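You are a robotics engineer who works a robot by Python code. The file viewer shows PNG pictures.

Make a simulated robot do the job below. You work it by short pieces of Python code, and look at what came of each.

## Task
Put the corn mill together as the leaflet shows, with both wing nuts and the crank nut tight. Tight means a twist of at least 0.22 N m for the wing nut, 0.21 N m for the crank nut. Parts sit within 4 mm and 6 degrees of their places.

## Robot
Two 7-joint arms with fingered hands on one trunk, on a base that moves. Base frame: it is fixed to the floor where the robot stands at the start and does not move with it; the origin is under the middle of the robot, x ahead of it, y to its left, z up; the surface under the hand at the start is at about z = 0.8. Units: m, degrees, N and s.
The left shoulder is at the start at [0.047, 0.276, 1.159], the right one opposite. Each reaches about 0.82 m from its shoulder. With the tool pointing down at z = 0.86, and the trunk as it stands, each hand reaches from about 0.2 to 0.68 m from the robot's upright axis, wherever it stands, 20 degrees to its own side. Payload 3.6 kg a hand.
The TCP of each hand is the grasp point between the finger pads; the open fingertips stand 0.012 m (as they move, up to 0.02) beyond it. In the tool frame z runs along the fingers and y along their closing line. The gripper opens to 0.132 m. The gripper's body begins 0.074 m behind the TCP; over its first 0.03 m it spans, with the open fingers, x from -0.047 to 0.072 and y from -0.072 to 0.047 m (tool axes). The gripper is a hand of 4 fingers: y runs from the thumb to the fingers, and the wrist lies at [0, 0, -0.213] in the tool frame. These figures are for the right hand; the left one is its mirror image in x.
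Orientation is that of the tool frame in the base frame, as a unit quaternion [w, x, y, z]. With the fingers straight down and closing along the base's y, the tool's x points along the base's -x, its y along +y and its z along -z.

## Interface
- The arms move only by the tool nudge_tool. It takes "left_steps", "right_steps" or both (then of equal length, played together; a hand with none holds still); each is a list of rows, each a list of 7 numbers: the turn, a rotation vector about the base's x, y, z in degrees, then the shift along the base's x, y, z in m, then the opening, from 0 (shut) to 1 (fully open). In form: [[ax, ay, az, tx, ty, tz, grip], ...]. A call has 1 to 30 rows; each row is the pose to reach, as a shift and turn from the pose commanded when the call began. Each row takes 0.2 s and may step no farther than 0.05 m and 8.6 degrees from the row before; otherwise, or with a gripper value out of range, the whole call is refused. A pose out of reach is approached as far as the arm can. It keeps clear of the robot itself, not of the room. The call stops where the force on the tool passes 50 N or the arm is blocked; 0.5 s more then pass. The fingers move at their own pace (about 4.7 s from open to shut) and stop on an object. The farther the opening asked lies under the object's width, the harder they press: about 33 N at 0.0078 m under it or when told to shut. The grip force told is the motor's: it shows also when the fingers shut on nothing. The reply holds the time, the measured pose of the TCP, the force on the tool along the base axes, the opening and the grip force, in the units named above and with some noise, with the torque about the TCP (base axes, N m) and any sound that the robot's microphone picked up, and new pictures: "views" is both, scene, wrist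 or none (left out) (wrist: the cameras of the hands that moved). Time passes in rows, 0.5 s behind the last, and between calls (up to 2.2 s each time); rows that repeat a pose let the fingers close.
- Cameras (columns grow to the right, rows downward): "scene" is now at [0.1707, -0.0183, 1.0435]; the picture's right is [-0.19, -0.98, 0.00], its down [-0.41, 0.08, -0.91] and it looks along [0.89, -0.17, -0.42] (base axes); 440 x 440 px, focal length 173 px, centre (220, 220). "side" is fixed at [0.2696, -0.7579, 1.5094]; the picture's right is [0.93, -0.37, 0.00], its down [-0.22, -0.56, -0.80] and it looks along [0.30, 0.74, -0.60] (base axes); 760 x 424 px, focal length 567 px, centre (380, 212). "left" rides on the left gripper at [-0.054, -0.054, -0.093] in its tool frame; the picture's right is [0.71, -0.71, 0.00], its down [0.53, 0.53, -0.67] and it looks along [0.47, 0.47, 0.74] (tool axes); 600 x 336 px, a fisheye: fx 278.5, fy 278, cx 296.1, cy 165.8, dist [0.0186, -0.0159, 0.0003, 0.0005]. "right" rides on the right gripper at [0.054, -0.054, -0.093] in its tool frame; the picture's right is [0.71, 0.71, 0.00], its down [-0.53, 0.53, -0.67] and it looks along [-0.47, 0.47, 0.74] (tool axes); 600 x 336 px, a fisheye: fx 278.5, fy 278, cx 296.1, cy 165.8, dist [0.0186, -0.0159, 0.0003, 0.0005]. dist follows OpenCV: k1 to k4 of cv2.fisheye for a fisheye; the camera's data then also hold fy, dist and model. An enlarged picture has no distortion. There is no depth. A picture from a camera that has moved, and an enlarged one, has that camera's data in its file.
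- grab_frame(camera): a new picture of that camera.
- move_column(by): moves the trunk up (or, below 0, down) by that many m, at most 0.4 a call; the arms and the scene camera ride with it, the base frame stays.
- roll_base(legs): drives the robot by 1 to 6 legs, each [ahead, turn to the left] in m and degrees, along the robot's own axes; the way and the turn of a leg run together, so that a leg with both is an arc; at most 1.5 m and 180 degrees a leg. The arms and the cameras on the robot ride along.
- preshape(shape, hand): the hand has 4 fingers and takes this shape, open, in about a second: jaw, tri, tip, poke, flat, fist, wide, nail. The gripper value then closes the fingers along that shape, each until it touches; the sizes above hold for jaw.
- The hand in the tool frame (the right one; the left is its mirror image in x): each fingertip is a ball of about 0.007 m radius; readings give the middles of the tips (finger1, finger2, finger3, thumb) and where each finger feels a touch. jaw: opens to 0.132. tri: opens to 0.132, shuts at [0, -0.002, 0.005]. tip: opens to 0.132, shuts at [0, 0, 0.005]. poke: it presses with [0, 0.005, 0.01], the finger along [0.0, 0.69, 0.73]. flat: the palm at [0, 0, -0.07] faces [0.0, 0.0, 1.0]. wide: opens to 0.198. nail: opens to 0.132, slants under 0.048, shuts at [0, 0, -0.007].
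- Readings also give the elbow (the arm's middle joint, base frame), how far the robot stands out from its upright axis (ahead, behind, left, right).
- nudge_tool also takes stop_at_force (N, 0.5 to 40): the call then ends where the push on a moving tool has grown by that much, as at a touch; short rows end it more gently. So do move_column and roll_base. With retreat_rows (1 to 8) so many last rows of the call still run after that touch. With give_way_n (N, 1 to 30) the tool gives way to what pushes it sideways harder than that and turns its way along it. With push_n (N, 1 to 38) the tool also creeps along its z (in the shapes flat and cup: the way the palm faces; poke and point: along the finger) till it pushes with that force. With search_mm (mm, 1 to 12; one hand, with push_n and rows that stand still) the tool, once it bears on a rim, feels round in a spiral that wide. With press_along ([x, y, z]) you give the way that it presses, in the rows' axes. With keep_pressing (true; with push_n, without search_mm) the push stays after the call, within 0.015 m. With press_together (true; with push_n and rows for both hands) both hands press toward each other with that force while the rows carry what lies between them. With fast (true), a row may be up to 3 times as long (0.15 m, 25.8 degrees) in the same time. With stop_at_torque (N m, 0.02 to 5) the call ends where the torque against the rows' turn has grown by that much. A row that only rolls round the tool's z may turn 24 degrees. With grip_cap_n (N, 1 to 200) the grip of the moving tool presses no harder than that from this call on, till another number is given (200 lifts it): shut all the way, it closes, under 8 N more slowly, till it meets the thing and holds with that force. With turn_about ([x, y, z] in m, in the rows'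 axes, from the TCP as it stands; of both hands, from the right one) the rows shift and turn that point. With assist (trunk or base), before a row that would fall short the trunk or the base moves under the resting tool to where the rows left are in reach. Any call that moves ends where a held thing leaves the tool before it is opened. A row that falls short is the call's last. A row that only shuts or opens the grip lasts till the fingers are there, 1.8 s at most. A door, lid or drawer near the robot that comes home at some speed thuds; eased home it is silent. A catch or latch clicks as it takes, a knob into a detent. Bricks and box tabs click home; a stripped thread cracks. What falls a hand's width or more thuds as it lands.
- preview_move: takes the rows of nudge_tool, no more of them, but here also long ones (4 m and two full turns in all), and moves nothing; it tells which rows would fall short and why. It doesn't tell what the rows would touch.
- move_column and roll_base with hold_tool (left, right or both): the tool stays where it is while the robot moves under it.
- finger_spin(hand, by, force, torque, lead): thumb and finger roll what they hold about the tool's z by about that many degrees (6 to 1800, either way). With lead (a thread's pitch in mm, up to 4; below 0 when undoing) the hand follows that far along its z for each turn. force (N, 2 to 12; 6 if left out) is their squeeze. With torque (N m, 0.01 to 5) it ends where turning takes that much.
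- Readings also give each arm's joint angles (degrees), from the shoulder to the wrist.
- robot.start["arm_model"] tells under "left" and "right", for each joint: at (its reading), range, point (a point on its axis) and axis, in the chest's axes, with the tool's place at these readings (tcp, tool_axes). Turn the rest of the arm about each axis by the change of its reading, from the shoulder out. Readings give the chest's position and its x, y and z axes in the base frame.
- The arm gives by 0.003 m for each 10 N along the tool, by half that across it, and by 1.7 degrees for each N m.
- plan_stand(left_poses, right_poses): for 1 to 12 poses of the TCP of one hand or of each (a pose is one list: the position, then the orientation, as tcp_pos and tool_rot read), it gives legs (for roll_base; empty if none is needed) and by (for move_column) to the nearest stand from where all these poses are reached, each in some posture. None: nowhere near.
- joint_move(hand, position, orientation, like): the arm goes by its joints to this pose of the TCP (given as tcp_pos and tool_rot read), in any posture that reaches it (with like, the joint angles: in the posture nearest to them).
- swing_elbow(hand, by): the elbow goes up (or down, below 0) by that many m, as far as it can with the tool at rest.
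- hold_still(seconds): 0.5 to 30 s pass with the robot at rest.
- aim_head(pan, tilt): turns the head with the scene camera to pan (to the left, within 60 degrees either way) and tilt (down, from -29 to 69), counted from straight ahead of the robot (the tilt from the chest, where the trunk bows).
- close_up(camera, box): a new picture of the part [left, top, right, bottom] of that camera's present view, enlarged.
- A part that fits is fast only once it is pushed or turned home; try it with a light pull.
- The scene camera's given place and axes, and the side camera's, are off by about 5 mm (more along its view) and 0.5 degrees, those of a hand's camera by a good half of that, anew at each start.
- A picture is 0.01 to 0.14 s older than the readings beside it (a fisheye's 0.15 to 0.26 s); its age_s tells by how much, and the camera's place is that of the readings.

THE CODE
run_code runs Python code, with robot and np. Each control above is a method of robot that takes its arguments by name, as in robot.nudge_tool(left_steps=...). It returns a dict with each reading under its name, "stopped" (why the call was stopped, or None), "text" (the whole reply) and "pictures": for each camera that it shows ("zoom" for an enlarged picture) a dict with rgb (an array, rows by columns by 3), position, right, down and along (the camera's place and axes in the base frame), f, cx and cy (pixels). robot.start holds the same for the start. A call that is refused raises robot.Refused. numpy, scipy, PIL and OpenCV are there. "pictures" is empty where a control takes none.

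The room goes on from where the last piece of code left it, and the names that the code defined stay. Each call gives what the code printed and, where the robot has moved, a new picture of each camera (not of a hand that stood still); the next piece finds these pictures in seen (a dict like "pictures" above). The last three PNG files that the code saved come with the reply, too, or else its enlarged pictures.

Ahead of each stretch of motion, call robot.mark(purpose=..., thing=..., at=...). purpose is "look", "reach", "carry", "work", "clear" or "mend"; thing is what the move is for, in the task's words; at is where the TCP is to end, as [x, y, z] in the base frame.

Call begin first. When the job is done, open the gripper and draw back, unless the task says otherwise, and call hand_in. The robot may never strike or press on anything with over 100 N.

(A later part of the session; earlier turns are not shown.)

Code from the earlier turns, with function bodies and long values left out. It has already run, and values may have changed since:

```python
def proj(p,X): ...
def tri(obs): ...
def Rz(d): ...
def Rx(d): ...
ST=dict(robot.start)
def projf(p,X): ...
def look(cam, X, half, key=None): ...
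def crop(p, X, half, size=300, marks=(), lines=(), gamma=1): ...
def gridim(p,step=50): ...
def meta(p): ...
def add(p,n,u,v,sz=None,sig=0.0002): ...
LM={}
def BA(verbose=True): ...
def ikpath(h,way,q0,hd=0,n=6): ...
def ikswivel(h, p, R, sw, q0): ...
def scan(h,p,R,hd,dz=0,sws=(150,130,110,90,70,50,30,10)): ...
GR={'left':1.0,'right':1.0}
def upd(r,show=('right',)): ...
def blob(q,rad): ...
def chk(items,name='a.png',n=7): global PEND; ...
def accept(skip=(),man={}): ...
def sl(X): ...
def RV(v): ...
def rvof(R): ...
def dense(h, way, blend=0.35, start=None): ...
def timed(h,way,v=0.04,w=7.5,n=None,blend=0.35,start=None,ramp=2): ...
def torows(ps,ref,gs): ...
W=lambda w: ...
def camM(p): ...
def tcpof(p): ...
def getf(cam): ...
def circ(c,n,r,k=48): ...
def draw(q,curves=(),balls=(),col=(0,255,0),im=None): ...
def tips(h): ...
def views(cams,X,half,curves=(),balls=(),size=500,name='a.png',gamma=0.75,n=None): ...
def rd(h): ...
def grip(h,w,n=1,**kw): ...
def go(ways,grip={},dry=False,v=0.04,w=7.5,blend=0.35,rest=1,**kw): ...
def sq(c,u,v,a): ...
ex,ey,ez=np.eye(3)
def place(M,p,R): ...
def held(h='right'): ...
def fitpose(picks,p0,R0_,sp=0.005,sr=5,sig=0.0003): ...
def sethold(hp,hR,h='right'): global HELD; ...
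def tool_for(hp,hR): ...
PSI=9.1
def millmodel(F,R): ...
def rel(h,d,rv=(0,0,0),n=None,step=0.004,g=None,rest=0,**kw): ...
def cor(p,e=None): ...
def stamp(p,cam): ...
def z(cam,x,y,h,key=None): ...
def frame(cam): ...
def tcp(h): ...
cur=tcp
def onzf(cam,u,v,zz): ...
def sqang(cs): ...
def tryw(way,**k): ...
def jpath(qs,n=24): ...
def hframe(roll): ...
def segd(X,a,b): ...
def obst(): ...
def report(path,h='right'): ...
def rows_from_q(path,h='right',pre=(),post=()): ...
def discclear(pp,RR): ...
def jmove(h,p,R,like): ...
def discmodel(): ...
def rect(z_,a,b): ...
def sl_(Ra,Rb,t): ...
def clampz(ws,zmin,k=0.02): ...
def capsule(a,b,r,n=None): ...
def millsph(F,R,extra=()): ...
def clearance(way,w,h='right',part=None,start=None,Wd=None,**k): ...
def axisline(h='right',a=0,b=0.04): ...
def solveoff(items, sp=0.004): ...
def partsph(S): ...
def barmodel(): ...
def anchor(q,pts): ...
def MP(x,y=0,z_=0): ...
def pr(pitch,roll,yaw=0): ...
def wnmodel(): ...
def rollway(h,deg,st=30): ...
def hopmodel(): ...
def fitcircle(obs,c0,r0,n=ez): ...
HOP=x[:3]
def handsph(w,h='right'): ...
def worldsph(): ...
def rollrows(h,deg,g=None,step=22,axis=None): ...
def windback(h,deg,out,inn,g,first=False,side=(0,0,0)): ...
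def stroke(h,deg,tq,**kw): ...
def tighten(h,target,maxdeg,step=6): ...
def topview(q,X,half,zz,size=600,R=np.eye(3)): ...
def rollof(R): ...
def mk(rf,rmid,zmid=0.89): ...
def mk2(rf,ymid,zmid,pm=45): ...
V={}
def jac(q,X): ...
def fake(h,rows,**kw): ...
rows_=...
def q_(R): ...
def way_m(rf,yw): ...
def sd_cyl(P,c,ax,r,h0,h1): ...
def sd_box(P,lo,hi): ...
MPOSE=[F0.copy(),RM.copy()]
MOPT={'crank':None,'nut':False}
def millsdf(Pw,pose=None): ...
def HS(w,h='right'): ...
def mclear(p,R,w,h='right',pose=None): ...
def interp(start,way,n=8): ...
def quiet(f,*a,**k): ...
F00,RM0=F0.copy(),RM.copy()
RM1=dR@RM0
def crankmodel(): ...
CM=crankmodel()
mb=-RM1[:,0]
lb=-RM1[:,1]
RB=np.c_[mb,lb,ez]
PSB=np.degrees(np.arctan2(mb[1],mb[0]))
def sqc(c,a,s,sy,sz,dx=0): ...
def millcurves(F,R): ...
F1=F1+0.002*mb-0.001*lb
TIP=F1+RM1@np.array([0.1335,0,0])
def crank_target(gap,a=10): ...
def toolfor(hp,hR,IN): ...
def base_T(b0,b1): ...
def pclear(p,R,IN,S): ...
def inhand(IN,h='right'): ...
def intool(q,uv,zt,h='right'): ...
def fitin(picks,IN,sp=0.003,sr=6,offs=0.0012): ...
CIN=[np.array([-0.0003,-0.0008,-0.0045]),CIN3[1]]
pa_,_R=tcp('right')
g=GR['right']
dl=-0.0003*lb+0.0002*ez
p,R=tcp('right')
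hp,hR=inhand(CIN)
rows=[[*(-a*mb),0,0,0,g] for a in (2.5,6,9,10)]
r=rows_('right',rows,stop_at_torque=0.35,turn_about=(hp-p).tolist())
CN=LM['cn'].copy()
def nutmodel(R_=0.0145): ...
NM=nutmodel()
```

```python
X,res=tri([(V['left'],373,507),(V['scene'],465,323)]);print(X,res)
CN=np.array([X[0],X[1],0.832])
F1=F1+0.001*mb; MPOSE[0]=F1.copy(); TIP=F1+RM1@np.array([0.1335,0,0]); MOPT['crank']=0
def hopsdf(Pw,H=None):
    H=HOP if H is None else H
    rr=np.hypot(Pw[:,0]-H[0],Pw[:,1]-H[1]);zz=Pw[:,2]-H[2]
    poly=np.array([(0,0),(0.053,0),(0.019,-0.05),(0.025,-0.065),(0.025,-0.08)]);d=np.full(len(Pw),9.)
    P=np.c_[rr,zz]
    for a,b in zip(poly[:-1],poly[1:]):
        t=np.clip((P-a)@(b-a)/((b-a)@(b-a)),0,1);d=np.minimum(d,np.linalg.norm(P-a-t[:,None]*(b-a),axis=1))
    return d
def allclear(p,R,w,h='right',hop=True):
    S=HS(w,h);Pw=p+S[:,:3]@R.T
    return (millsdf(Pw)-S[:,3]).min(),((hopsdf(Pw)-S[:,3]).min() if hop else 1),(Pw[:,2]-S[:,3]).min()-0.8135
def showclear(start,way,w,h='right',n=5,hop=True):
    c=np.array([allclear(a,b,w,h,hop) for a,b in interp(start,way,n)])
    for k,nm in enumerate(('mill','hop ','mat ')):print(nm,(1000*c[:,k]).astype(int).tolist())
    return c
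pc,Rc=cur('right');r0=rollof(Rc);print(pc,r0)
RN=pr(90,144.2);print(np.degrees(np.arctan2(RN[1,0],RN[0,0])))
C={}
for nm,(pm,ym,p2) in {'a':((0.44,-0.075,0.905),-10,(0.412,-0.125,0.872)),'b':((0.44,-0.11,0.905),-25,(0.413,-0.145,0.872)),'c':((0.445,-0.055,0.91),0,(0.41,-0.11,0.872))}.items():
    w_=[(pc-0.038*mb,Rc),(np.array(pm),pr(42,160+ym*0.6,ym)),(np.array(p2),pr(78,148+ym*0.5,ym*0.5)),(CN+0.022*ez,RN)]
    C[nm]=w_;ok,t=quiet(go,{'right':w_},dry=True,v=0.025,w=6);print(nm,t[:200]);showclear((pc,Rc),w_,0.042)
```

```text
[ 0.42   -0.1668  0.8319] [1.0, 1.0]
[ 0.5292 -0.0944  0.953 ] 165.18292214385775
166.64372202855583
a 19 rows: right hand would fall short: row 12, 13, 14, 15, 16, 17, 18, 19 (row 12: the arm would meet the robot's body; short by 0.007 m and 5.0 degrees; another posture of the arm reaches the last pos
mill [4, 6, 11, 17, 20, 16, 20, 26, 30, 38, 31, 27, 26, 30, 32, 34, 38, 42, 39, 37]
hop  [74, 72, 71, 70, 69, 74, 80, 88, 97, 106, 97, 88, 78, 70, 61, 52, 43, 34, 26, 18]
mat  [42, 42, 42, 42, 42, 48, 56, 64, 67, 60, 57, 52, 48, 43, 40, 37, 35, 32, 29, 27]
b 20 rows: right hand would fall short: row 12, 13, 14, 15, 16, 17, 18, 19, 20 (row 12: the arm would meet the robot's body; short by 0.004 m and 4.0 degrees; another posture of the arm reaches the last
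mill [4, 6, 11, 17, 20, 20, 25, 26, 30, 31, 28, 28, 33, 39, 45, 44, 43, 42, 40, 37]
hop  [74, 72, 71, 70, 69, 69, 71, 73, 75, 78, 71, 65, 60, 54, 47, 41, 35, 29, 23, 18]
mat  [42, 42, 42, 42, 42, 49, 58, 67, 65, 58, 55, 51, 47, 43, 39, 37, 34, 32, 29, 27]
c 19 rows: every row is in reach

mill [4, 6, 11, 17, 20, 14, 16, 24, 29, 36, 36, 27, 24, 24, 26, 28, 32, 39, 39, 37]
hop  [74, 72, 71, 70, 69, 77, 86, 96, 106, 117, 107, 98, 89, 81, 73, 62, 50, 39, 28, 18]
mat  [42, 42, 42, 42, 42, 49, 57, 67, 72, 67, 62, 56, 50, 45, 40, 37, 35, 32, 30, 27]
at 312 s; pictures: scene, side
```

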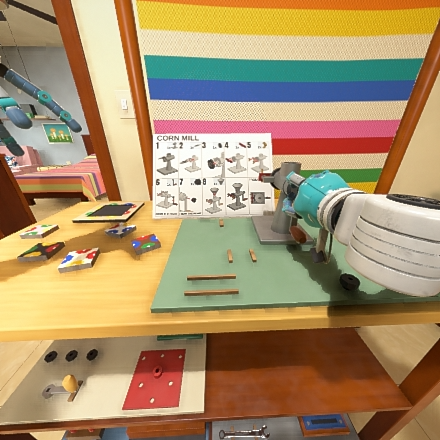

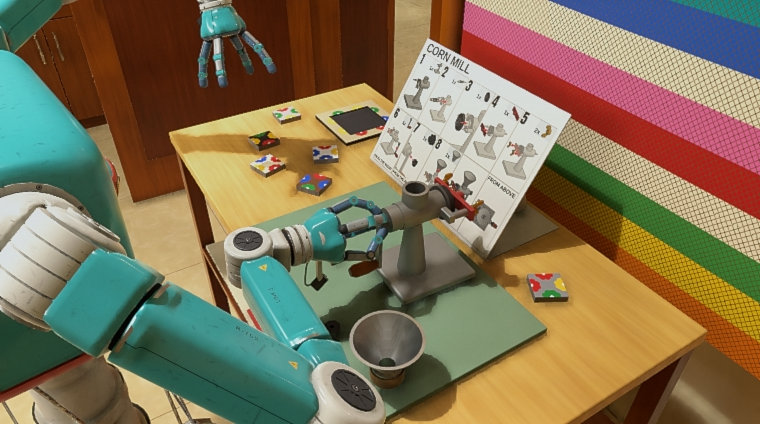

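```python
def mkw(pm,ym,p2): return [(pc-0.038*mb,Rc),(np.array(pm),pr(42,160+ym*0.6,ym)),(np.array(p2),pr(78,148+ym*0.5,ym*0.5)),(CN+0.022*ez,RN)]
res_={}
for ym in (-4,0,4,8,12):
    w_=mkw((0.447,-0.052,0.91),ym,(0.412,-0.11,0.872));res_[ym]=quiet(go,{'right':w_},dry=True,v=0.022,w=6)[0]
print(res_)
good=[k for k,v in res_.items() if v]; ym=good[len(good)//2];print(ym)
robot.mark(purpose='clear',thing='crank',at=(pc-0.038*mb).tolist())
r=grip('right',0.042,1)
if ST['right_gripper_force']<2 and 'right_touch' not in r['text']:
    pc,Rc=cur('right')
    w_=mkw((0.447,-0.052,0.91),ym,(0.412,-0.11,0.872));showclear((pc,Rc),w_,0.042)
    robot.mark(purpose='reach',thing='crank nut',at=CN.tolist())
    r=go({'right':w_},v=0.022,w=6,rest=2,blend=0.25)
    print(ST['right_elbow'])
    _=views(['left','right','scene'],CN+0.005*ez,0.04,curves=place(NM,CN,Rz(31.6))+[np.array([tcp('right')[0],tcp('right')[0]-0.022*ez])],name='a.png',size=600)
    _=views(['left','scene'],TIP+0.02*mb-0.03*ez,0.07,name='b.png',size=700)
```

```text
{-4: True, 0: True, 4: True, 8: True, 12: True}
4
t 314.0 stopped: None | left_mean force: [-0.04, -0.04, 0.13] / right_mean force: [-0.21, 0.11, -0.01] / right joints allow a turn about the tool's z of: [190.0, -260.0]
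  right [ 0.5291 -0.0944  0.9527] z [ 0.991  0.12  -0.059] x [-0.126  0.678 -0.724] F [0.2, 0.2, 0.5] T [-0.03, -0.02, -0.01] w 0.0415 g 0.1 q [34.6, 48.9, -63.9, 132.3, -37.3, -93.6, 39.3]
  tips [[0.026, -0.0003, 0.0057], [0.0006, 0.0258, 0.0045], [-0.0261, 0.0004, 0.0047], [0.0006, -0.0259, 0.0057]]
mill [4, 6, 11, 16, 19, 13, 15, 23, 28, 35, 36, 26, 22, 22, 24, 26, 31, 38, 39, 37]
hop  [74, 72, 71, 70, 69, 77, 86, 96, 106, 116, 107, 97, 88, 80, 72, 60, 49, 38, 28, 18]
mat  [42, 42, 42, 42, 42, 49, 57, 66, 73, 68, 62, 56, 51, 45, 40, 37, 35, 32, 30, 27]
t 318.3 stopped: None | left_mean force: [0.0, -0.03, -0.23] / right_mean force: [0.1, -0.32, 0.15] / right joints allow a turn about the tool's z of: [170.0, -180.0]
  right [ 0.4217 -0.1656  0.8542] z [ 0.001  0.005 -1.   ] x [-0.973  0.23  -0.   ] F [0.6, -0.4, 0.2] T [0.02, 0.01, -0.01] w 0.0415 g 0.1 q [40.4, 62.2, -43.8, 127.9, 72.1, -97.3, 7.5]
  miss [1.7 1.3 0.2] [ 0.31 -0.04  0.04]
[0.3675, -0.4523, 1.0438]
at 318 s; pictures: scene, right, side, a.png, b.png
```

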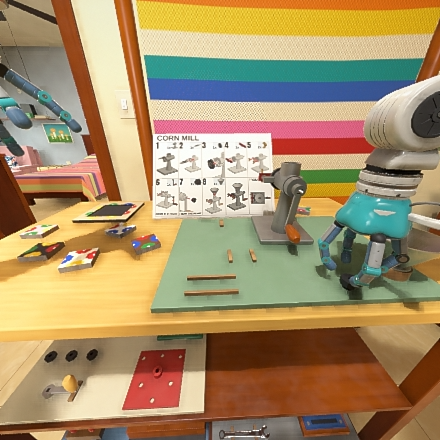

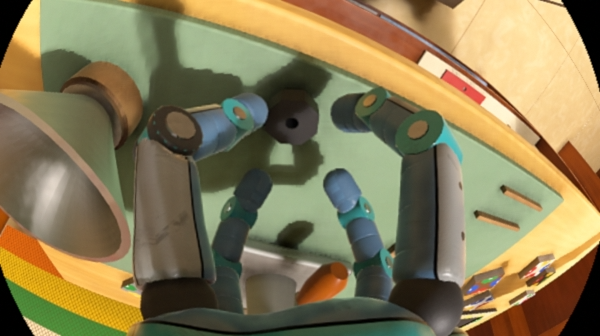

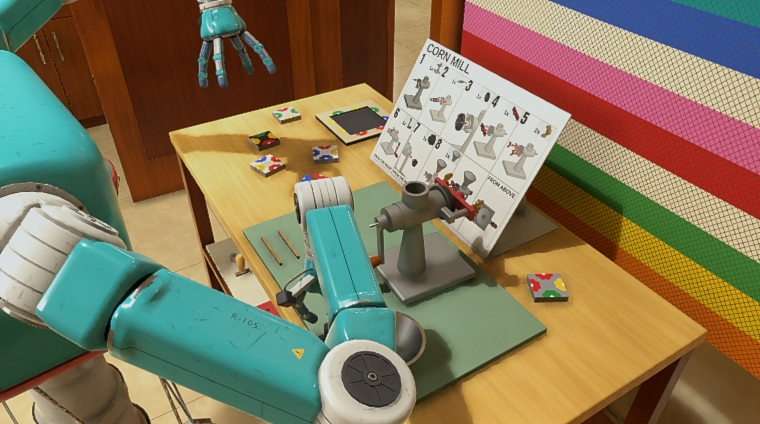

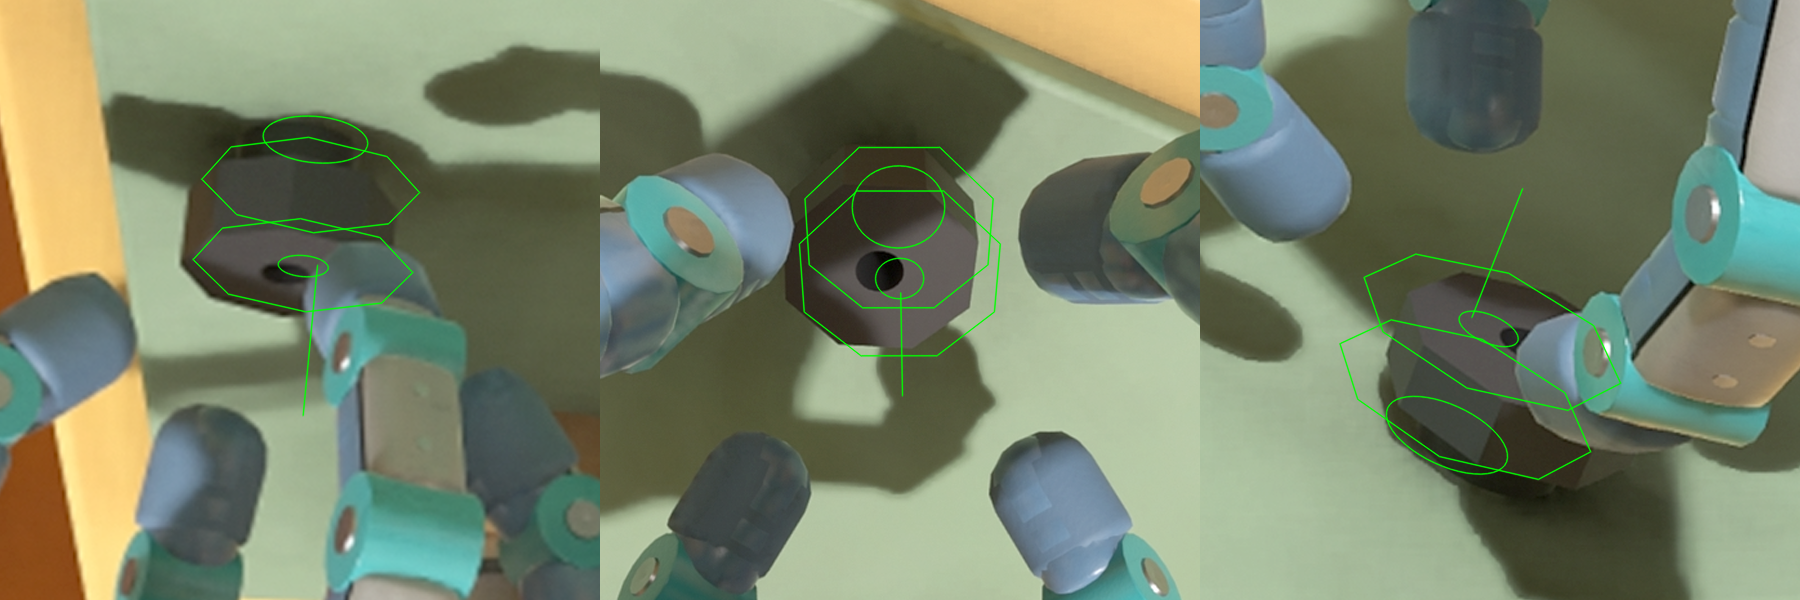

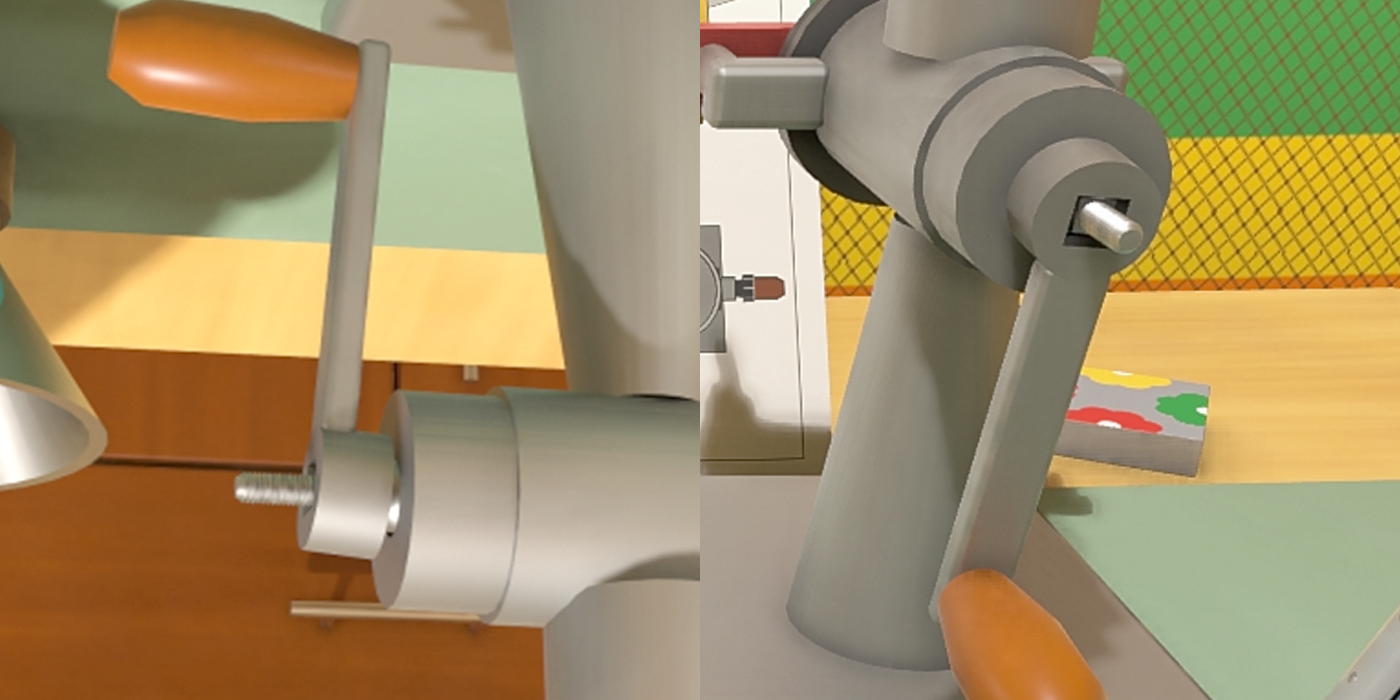

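```python
p,R=tcp('right')
X,res=tri([(V['left'],287,273),(V['right'],279,271),(V['scene'],328,345)]);print(X,res,np.round(R.T@(X-p),4))
for zt in (0.020,0.022):
    c0=intool(V['right'],(279,271),zt)
    cs=np.array([intool(V['right'],uv,zt) for uv in ((186,297),(238,345),(315,348),(370,303),(378,238),(325,192))])-c0
    print(zt,np.round(c0,4),np.round(np.hypot(cs[:,0],cs[:,1]),4),np.round(np.degrees(np.arctan2(cs[:,1],cs[:,0]))%45,1))
```

```text
[ 0.4882 -0.1211  0.8873] [42.1, 96.1, 62.3] [-0.0545  0.0588 -0.0328]
0.02 [-0.0021 -0.0021  0.02  ] [0.0136 0.0139 0.0141 0.0136 0.0141 0.0133] [26.8 25.6 23.9 22.6 23.6 26.7]
0.022 [-0.0031 -0.0012  0.022 ] [0.0138 0.0142 0.0143 0.0139 0.0143 0.0135] [26.8 25.6 23.9 22.6 23.6 26.7]
at 318 s; pictures: none, as the robot has not moved
```

```python
q=V['right'];print(proj(q,p-0.022*ez),proj(q,p),intool(q,(301,293),0.022),intool(q,np.ravel(proj(q,p-0.022*ez)),0.022))
print({k:(np.round(v,3) if k!='rgb' and not isinstance(v,(str,dict)) and v is not None else None) for k,v in q.items()})
print(np.round(R.T@(np.array(q['position'])-p),4),np.round(R.T@np.array(q['right']),3),np.round(R.T@np.array(q['down']),3))
```

```text
[300.7496 262.3172] [302.312  363.0243] [-0.0035  0.0035  0.022 ] [ 0.     -0.0001  0.022 ]
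{'position': array([ 0.359, -0.206,  0.947]), 'right': array([-0.525,  0.851,  0.003]), 'down': array([0.632, 0.388, 0.671]), 'along': array([ 0.569,  0.354, -0.742]), 'f': np.float64(986.127), 'cx': np.float64(293.781), 'cy': np.float64(422.14), 'age_s': np.float64(0.223), 'rgb': None, 'cam': None, 't': np.float64(318.3)}
[ 0.0516 -0.053  -0.093 ] [0.707 0.707 0.   ] [-0.526  0.526 -0.668]
at 318 s; pictures: none, as the robot has not moved
```

```python
def intool(q,uv,zt,h='right'):
    q=cor(q);p,R=tcp(h)
    d=np.array(q['along'])+np.array(q['right'])*(uv[0]-q['cx'])/q['f']+np.array(q['down'])*(uv[1]-q['cy'])/q['f']
    o=R.T@(np.array(q['position'])-p); d=R.T@d
    return o+d*(zt-o[2])/d[2]
pj=lambda q,X:np.ravel(proj(cor(q),X))
print(pj(q,p-0.022*ez),intool(q,(301,293),0.022))
_=views(['left','right','scene'],CN+0.005*ez,0.04,name='a.png',size=600)
X,res=tri([(V['left'],287,273),(V['right'],279,271),(V['scene'],328,345)]);print(X,res,np.round(R.T@(X-p),4))
X,res=tri([(cor(V['left']),287,273),(cor(V['right']),279,271),(cor(V['scene']),328,345)]);print(X,res,np.round(R.T@(X-p),4))
c0=intool(V['right'],(279,271),0.0215);print(c0,R@c0)
```

```text
[300.7551 292.612 ] [-0.    -0.     0.022]
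[ 0.4219 -0.1676  0.8318] [1.1, 2.4, 2.2] [-0.0007 -0.002   0.0224]
[ 0.4187 -0.1705  0.832 ] [0.6, 1.5, 1.0] [ 0.0018 -0.0056  0.0222]
[ 0.0006 -0.0049  0.0215] [-0.0017 -0.0046 -0.0215]
at 318 s; pictures: a.png
```

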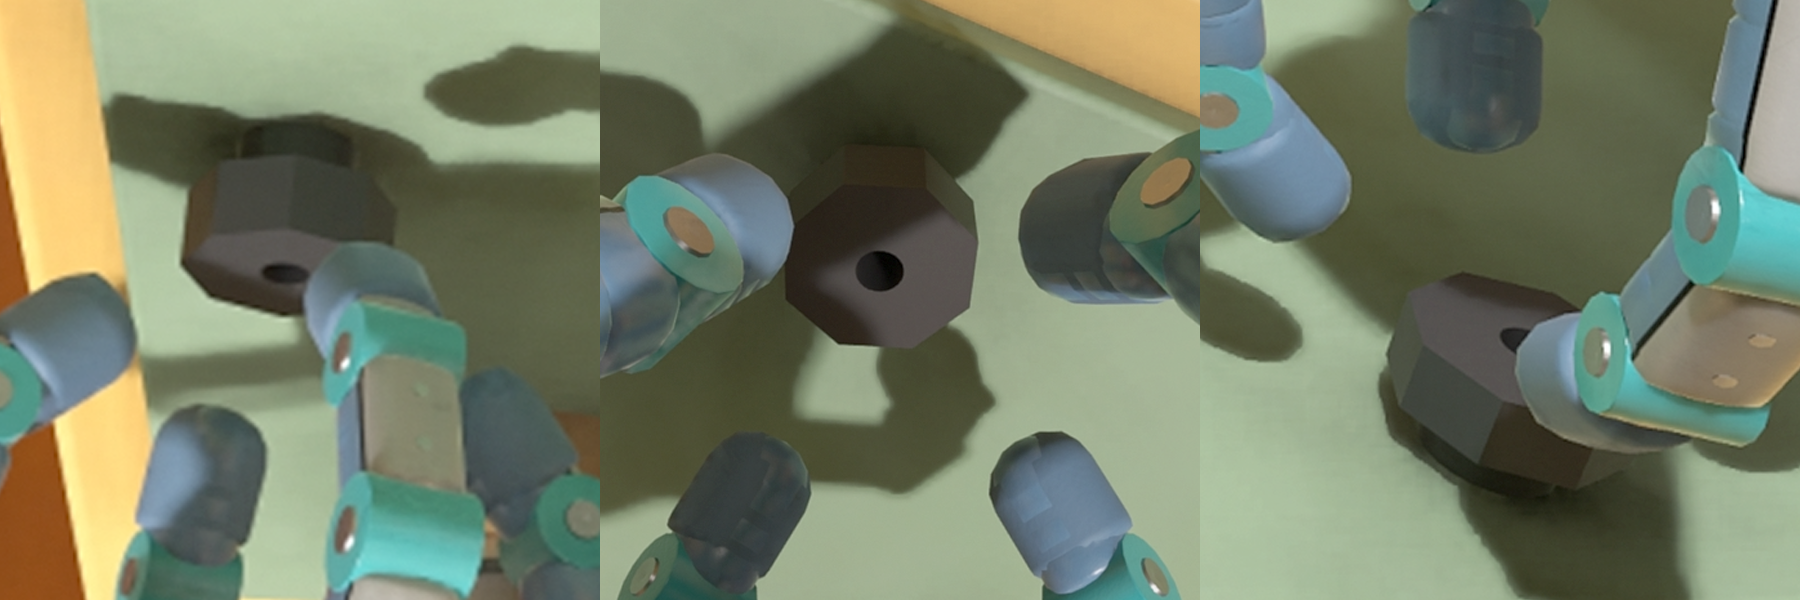

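```python
dxy=np.array([-0.002,-0.0042,0]);g=GR['right']
print(np.round(allclear(p+dxy-0.025*ez,R,0.042),4))
rows=[[0,0,0,*(dxy*min(1,(i+1)/2)-ez*dz),g] for i,dz in enumerate((0.003,0.008,0.014,0.019,0.023,0.025))]
r=rows_('right',rows,stop_at_force=3)
_=views(['left','right','scene'],CN+0.002*ez,0.04,curves=[np.array([tcp('right')[0]+0.003*ez,tcp('right')[0]-0.016*ez])],name='b.png',size=600)
```

```text
[0.0374 0.0205 0.0025]
t 319.9 stopped: None | right joints allow a turn about the tool's z of: [170.0, -180.0]
  right [ 0.4168 -0.1704  0.831 ] z [-0.006  0.001 -1.   ] x [-0.974  0.228  0.006] F [0.4, -0.1, 0.2] T [0.05, 0.0, -0.03] w 0.0415 g 0.2 q [37.8, 61.9, -45.6, 127.0, 69.0, -95.1, 6.4]
  tips [[0.0285, 0.0008, 0.0044], [0.0002, 0.0266, 0.0054], [-0.0284, -0.0004, 0.0052], [0.0001, -0.028, 0.0056]]
at 320 s; pictures: scene, right, side, b.png
```

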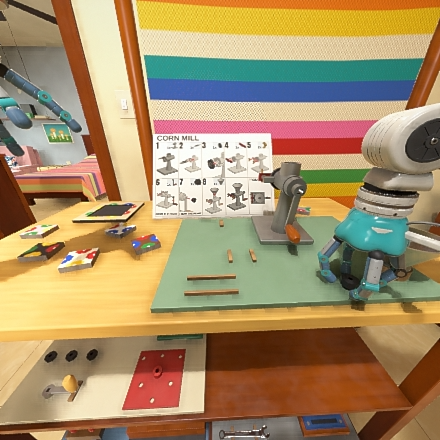

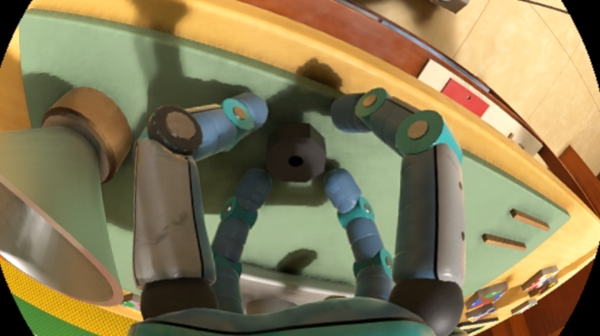

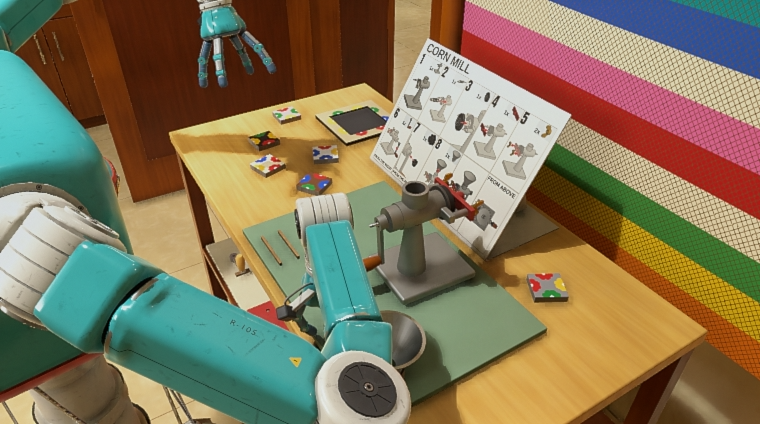

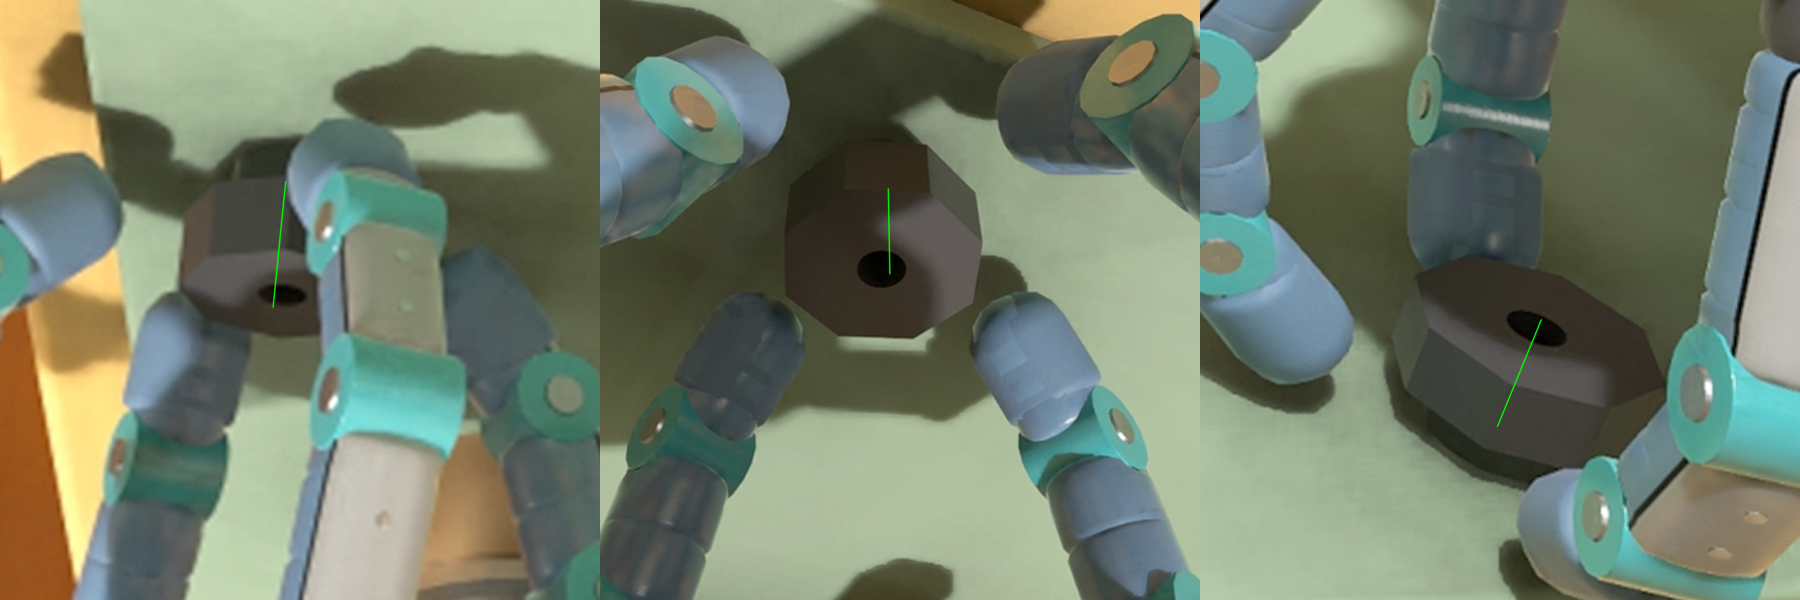

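```python
p,R=tcp('right');d=R@np.array([-0.0008,-0.0006,0]);d[2]=-0.0015
rows=[[0,0,0,*d,W(w)] for w in (0.038,0.034,0.030,0.027,0.023,0.016,0.016)]
r=rows_('right',rows)
p,R=tcp('right')
NM=nutmodel(0.014)
NIN=[np.array([0.0005,-0.0005,-0.004]),np.diag([1.,-1,-1])]
_=views(['left','right','scene'],CN+0.002*ez,0.03,curves=place(NM,*inhand(NIN)),name='b.png',size=600)
```

```text
t 321.6 stopped: None | left_mean force: [-0.22, 0.01, 0.2] / right_mean force: [0.04, -0.16, 0.31] / right_touch: [[0.0133, 0.0009, 0.0019], [0.0001, 0.0125, 0.002], [-0.0126, -0.0001, 0.0014], [-0.0002, -0.0133, 0.0017]] / right joints allow a turn about the tool's z of: [170.0, -180.0]
  right [ 0.4185 -0.1711  0.8286] z [-0.005  0.001 -1.   ] x [-0.973  0.229  0.005] F [0.1, 0.3, -0.2] T [0.0, 0.02, -0.02] w 0.0331 g 32.9 q [37.7, 61.9, -45.6, 126.8, 68.9, -94.9, 6.1]
  tips [[0.0159, -0.0002, 0.0018], [-0.0002, 0.0152, 0.002], [-0.0155, 0.0003, 0.0019], [0.0002, -0.0188, 0.0025]]
at 322 s; pictures: scene, right, side, b.png
```

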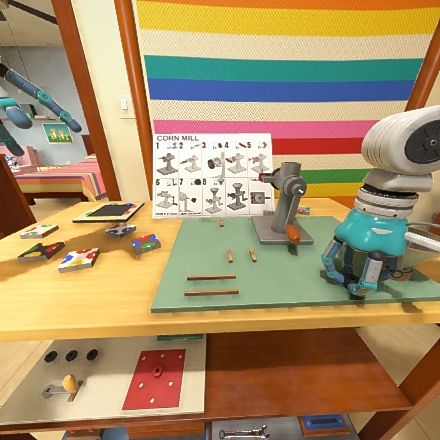

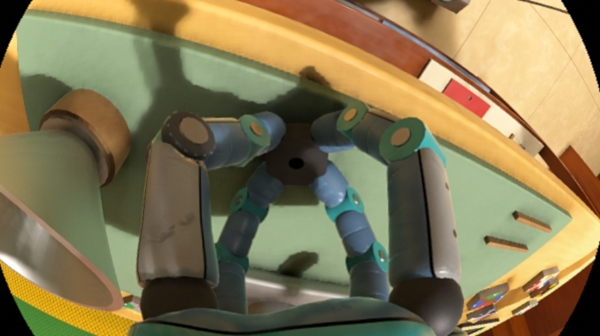

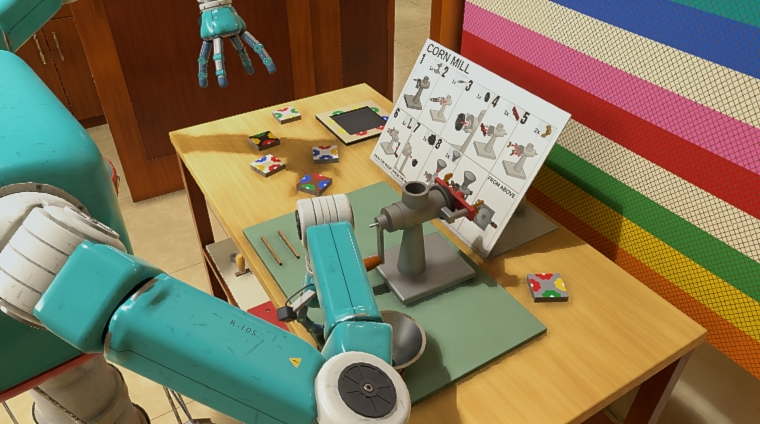

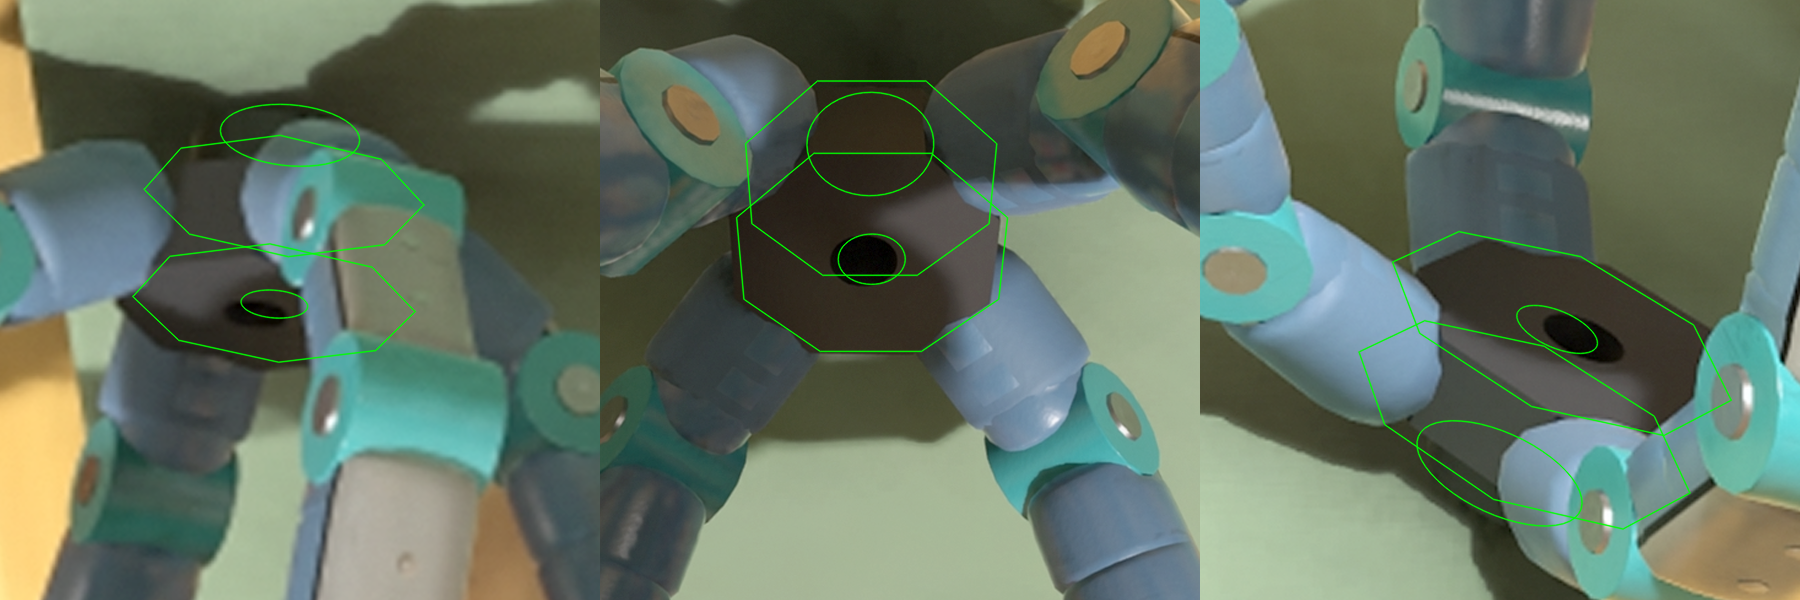

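```python
NIN[0]=np.array([0.0002,-0.0006,-0.004])
pc,Rc=cur('right');dy=PSB-PSI
NS=np.array([[0,0,-0.006,0.015],[0,0,-0.013,0.009]])
def mkn(rf,pm,ym=0):
    f=lambda t:144.2+(rf-144.2)*t
    return [(pc+np.array([-0.001,0.002,0.018]),Rc),(np.array([0.412,-0.125,0.88]),pr(78,f(0.15),ym*0.5)),(np.array(pm),pr(38,f(0.6),ym)),(TIP-0.034*mb+0.006*lb,pr(6,f(0.95),dy)),(TIP-0.023*mb,pr(0,rf,dy))]
for rf in (-13,20):
    for pm in ((0.447,-0.06,0.91),(0.45,-0.085,0.91),(0.445,-0.075,0.895)):
        w_=mkn(rf,pm);ok,t=quiet(go,{'right':w_},dry=True,v=0.025,w=7.5);print(rf,pm,t[:170].strip())
        if ok:
            showclear((pc,Rc),w_,0.027);print('nut',[int(1000*pclear(a,b,NIN,NS)[0]) for a,b in interp((pc,Rc),w_,5)])
```

```text
-13 (0.447, -0.06, 0.91) 27 rows: right hand would fall short: row 25, 26, 27 (row 25: joint 3, 6 at its end (1 is at the shoulder); short by 0.005 m and 5.0 degrees; another posture of the arm r
-13 (0.45, -0.085, 0.91) 27 rows: right hand would fall short: row 25, 26, 27 (row 25: joint 3, 6 at its end (1 is at the shoulder); short by 0.005 m and 5.0 degrees; another posture of the arm r
-13 (0.445, -0.075, 0.895) 27 rows: right hand would fall short: row 25, 26, 27 (row 25: joint 3, 6 at its end (1 is at the shoulder); short by 0.006 m and 5.0 degrees; another posture of the arm r
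20 (0.447, -0.06, 0.91) 23 rows: right hand would fall short: row 21, 22, 23 (row 21: joint 3, 6 at its end (1 is at the shoulder); short by 0.004 m and 3.0 degrees; another posture of the arm r
20 (0.45, -0.085, 0.91) 23 rows: every row is in reach
mill [40, 40, 40, 41, 41, 45, 42, 35, 32, 31, 29, 29, 31, 30, 27, 28, 30, 25, 23, 22, 21, 19, 18, 17, 16]
hop  [22, 23, 22, 22, 22, 26, 31, 37, 44, 53, 60, 70, 83, 94, 90, 84, 81, 80, 82, 86, 86, 85, 85, 84, 84]
mat  [5, 9, 12, 16, 20, 26, 31, 37, 43, 49, 53, 57, 62, 68, 69, 73, 75, 77, 80, 84, 84, 83, 82, 81, 77]
nut [76, 75, 74, 73, 72, 65, 60, 57, 54, 53, 44, 37, 30, 26, 28, 31, 37, 30, 22, 15, 13, 11, 8, 6, 4]
20 (0.445, -0.075, 0.895) 23 rows: right hand would fall short: row 21, 22, 23 (row 21: joint 3, 6 at its end (1 is at the shoulder); short by 0.005 m and 4.0 degrees; another posture of the arm r
at 322 s; pictures: scene, side
```

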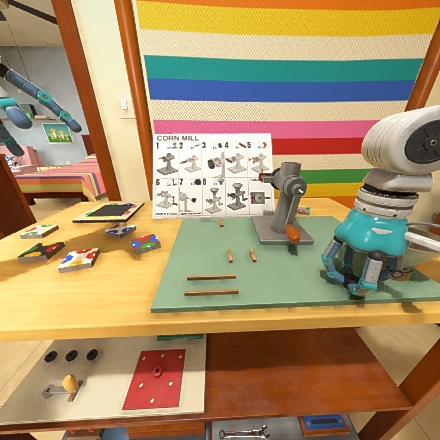

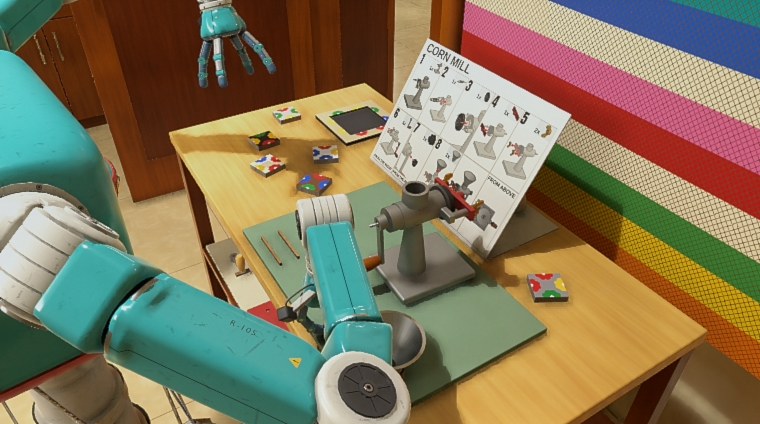

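```python
w_=mkn(42,(0.45,-0.088,0.91));ok=go({'right':w_},dry=True,v=0.025,w=7.5);showclear((pc,Rc),w_,0.027)
if ok:
    robot.mark(purpose='carry',thing='crank nut',at=(TIP-0.004*mb).tolist())
    r=go({'right':w_},v=0.025,w=7.5,rest=2)
    print(ST['right_elbow'])
    cv=[np.array([TIP-0.03*mb,TIP+0.015*mb]),circ(TIP,mb,0.003)]
    _=views(['left','right','side','scene'],TIP-0.006*mb,0.026,curves=cv+place(NM,*inhand(NIN))[2:],name='a.png',size=780,n=2)
```

```text
21 rows: every row is in reach
mill [40, 40, 40, 41, 41, 45, 42, 36, 33, 32, 29, 28, 30, 30, 27, 27, 31, 25, 22, 23, 21, 20, 18, 17, 16]
hop  [22, 23, 22, 22, 22, 27, 32, 38, 46, 54, 59, 67, 77, 88, 86, 88, 82, 78, 76, 76, 75, 74, 73, 72, 72]
mat  [5, 9, 12, 16, 20, 26, 31, 37, 43, 49, 52, 56, 61, 65, 69, 77, 81, 81, 83, 86, 85, 84, 83, 81, 77]
t 326.4 stopped: None | left_mean force: [0.05, -0.76, 0.45] / right_mean force: [0.26, 0.28, -0.43] / right_touch: [[0.0128, 0.0006, 0.0022], [-0.0006, 0.0115, 0.0022], [-0.0128, 0.0003, 0.0014], [0.0004, -0.0136, 0.0019]] / right joints allow a turn about the tool's z of: [280.0, -110.0]
  right [ 0.4905 -0.1006  0.9516] z [ 0.988  0.153 -0.   ] x [ 0.15  -0.973 -0.174] F [0.1, 0.3, 0.6] T [0.02, -0.01, 0.01] w 0.0332 g 33.1 q [29.5, 48.7, -67.0, 136.6, -47.5, -94.4, -85.2]
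  miss [ 0.8  0.9 -1.3] [-0.23 -0.01  0.5 ]
[0.3302, -0.423, 0.947]
at 326 s; pictures: scene, right, side, a.png
```

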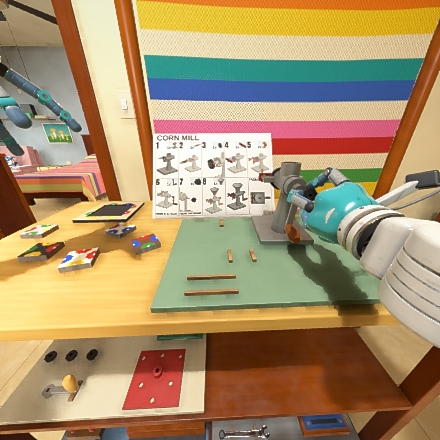

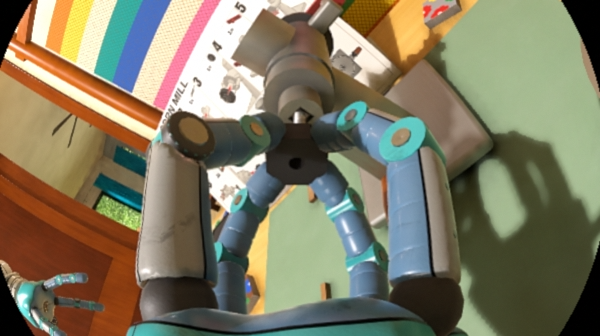

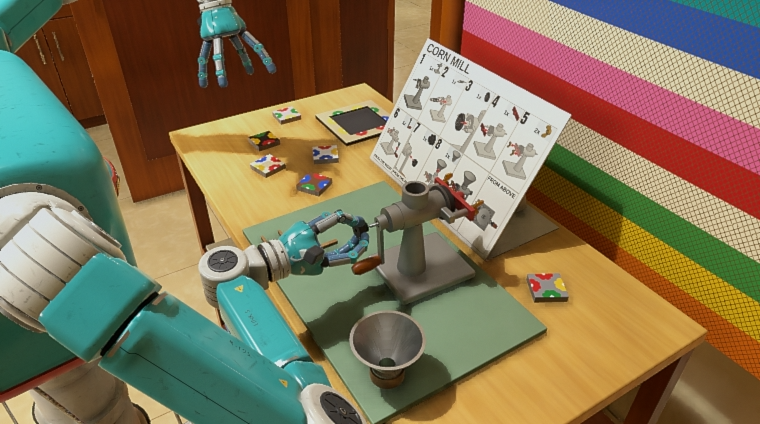

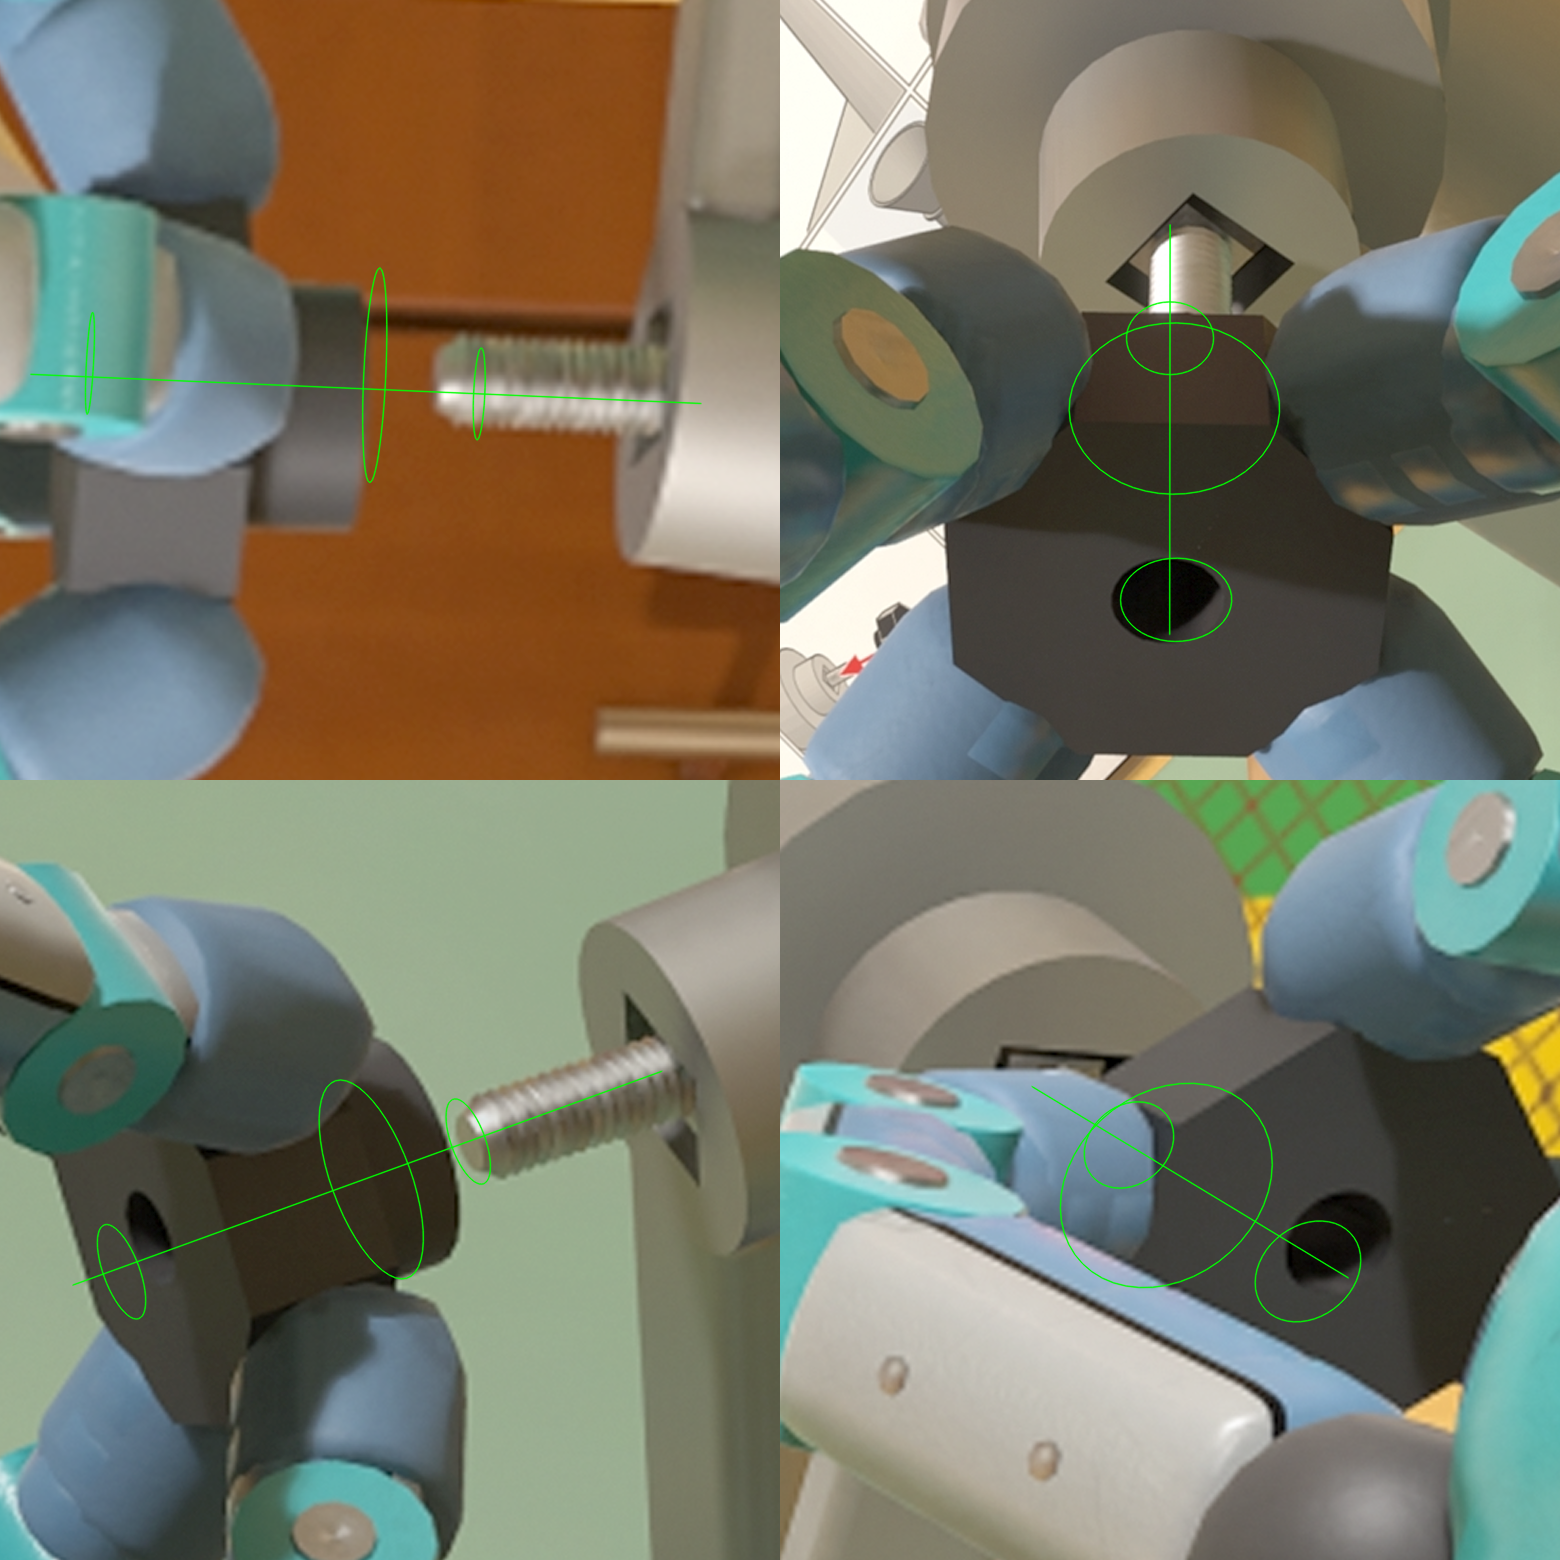

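```python
def lat(meas,X):
    A=[];b=[]
    for c,dv,perp in meas:
        J=np.array([pj(V[c],X+0.001*d)-pj(V[c],X) for d in (lb,ez)]).T; n_=np.array(perp)/np.linalg.norm(perp)
        A.append(n_@J); b.append(n_@np.array(dv))
    s=np.linalg.lstsq(np.array(A),np.array(b),rcond=None)[0];print(np.round(A,1),np.round(b,1),np.round(s,2),np.round(np.array(A)@s,1))
    return 0.001*(s[0]*lb+s[1]*ez)
d=lat((('left',(0,-34),(-0.044,1)),('right',(23,0),(1,0)),('side',(0,26),(0.34,0.94))),TIP-0.008*mb)
r=rel('right',d+0.004*mb,step=0.0025,rest=2)
_=views(['left','right','side','scene'],TIP-0.006*mb,0.026,curves=cv[:1],name='a.png',size=780,n=2)
```

```text
[[ -4.4  14.7]
 [ -8.7 -12.4]
 [-10.1 -11.1]] [-34.   23.   24.4] [ 0.23 -2.21] [-33.6  25.5  22.1]
t 327.3 stopped: None | left_mean force: [-0.49, 0.2, -0.09] / right_mean force: [0.01, -0.1, -0.04] / right_touch: [[0.014, -0.0002, 0.0021], [0.0, 0.0121, 0.0021], [-0.0136, 0.0002, 0.0018], [0.0001, -0.0141, 0.0018]] / right joints allow a turn about the tool's z of: [280.0, -110.0]
  right [ 0.494  -0.1008  0.9484] z [ 0.988  0.152 -0.   ] x [ 0.15  -0.973 -0.174] F [-0.1, 0.0, 0.6] T [-0.01, 0.02, 0.02] w 0.0332 g 32.7 q [29.5, 48.7, -66.9, 135.7, -47.3, -93.8, -84.6]
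at 327 s; pictures: scene, right, side, a.png
```

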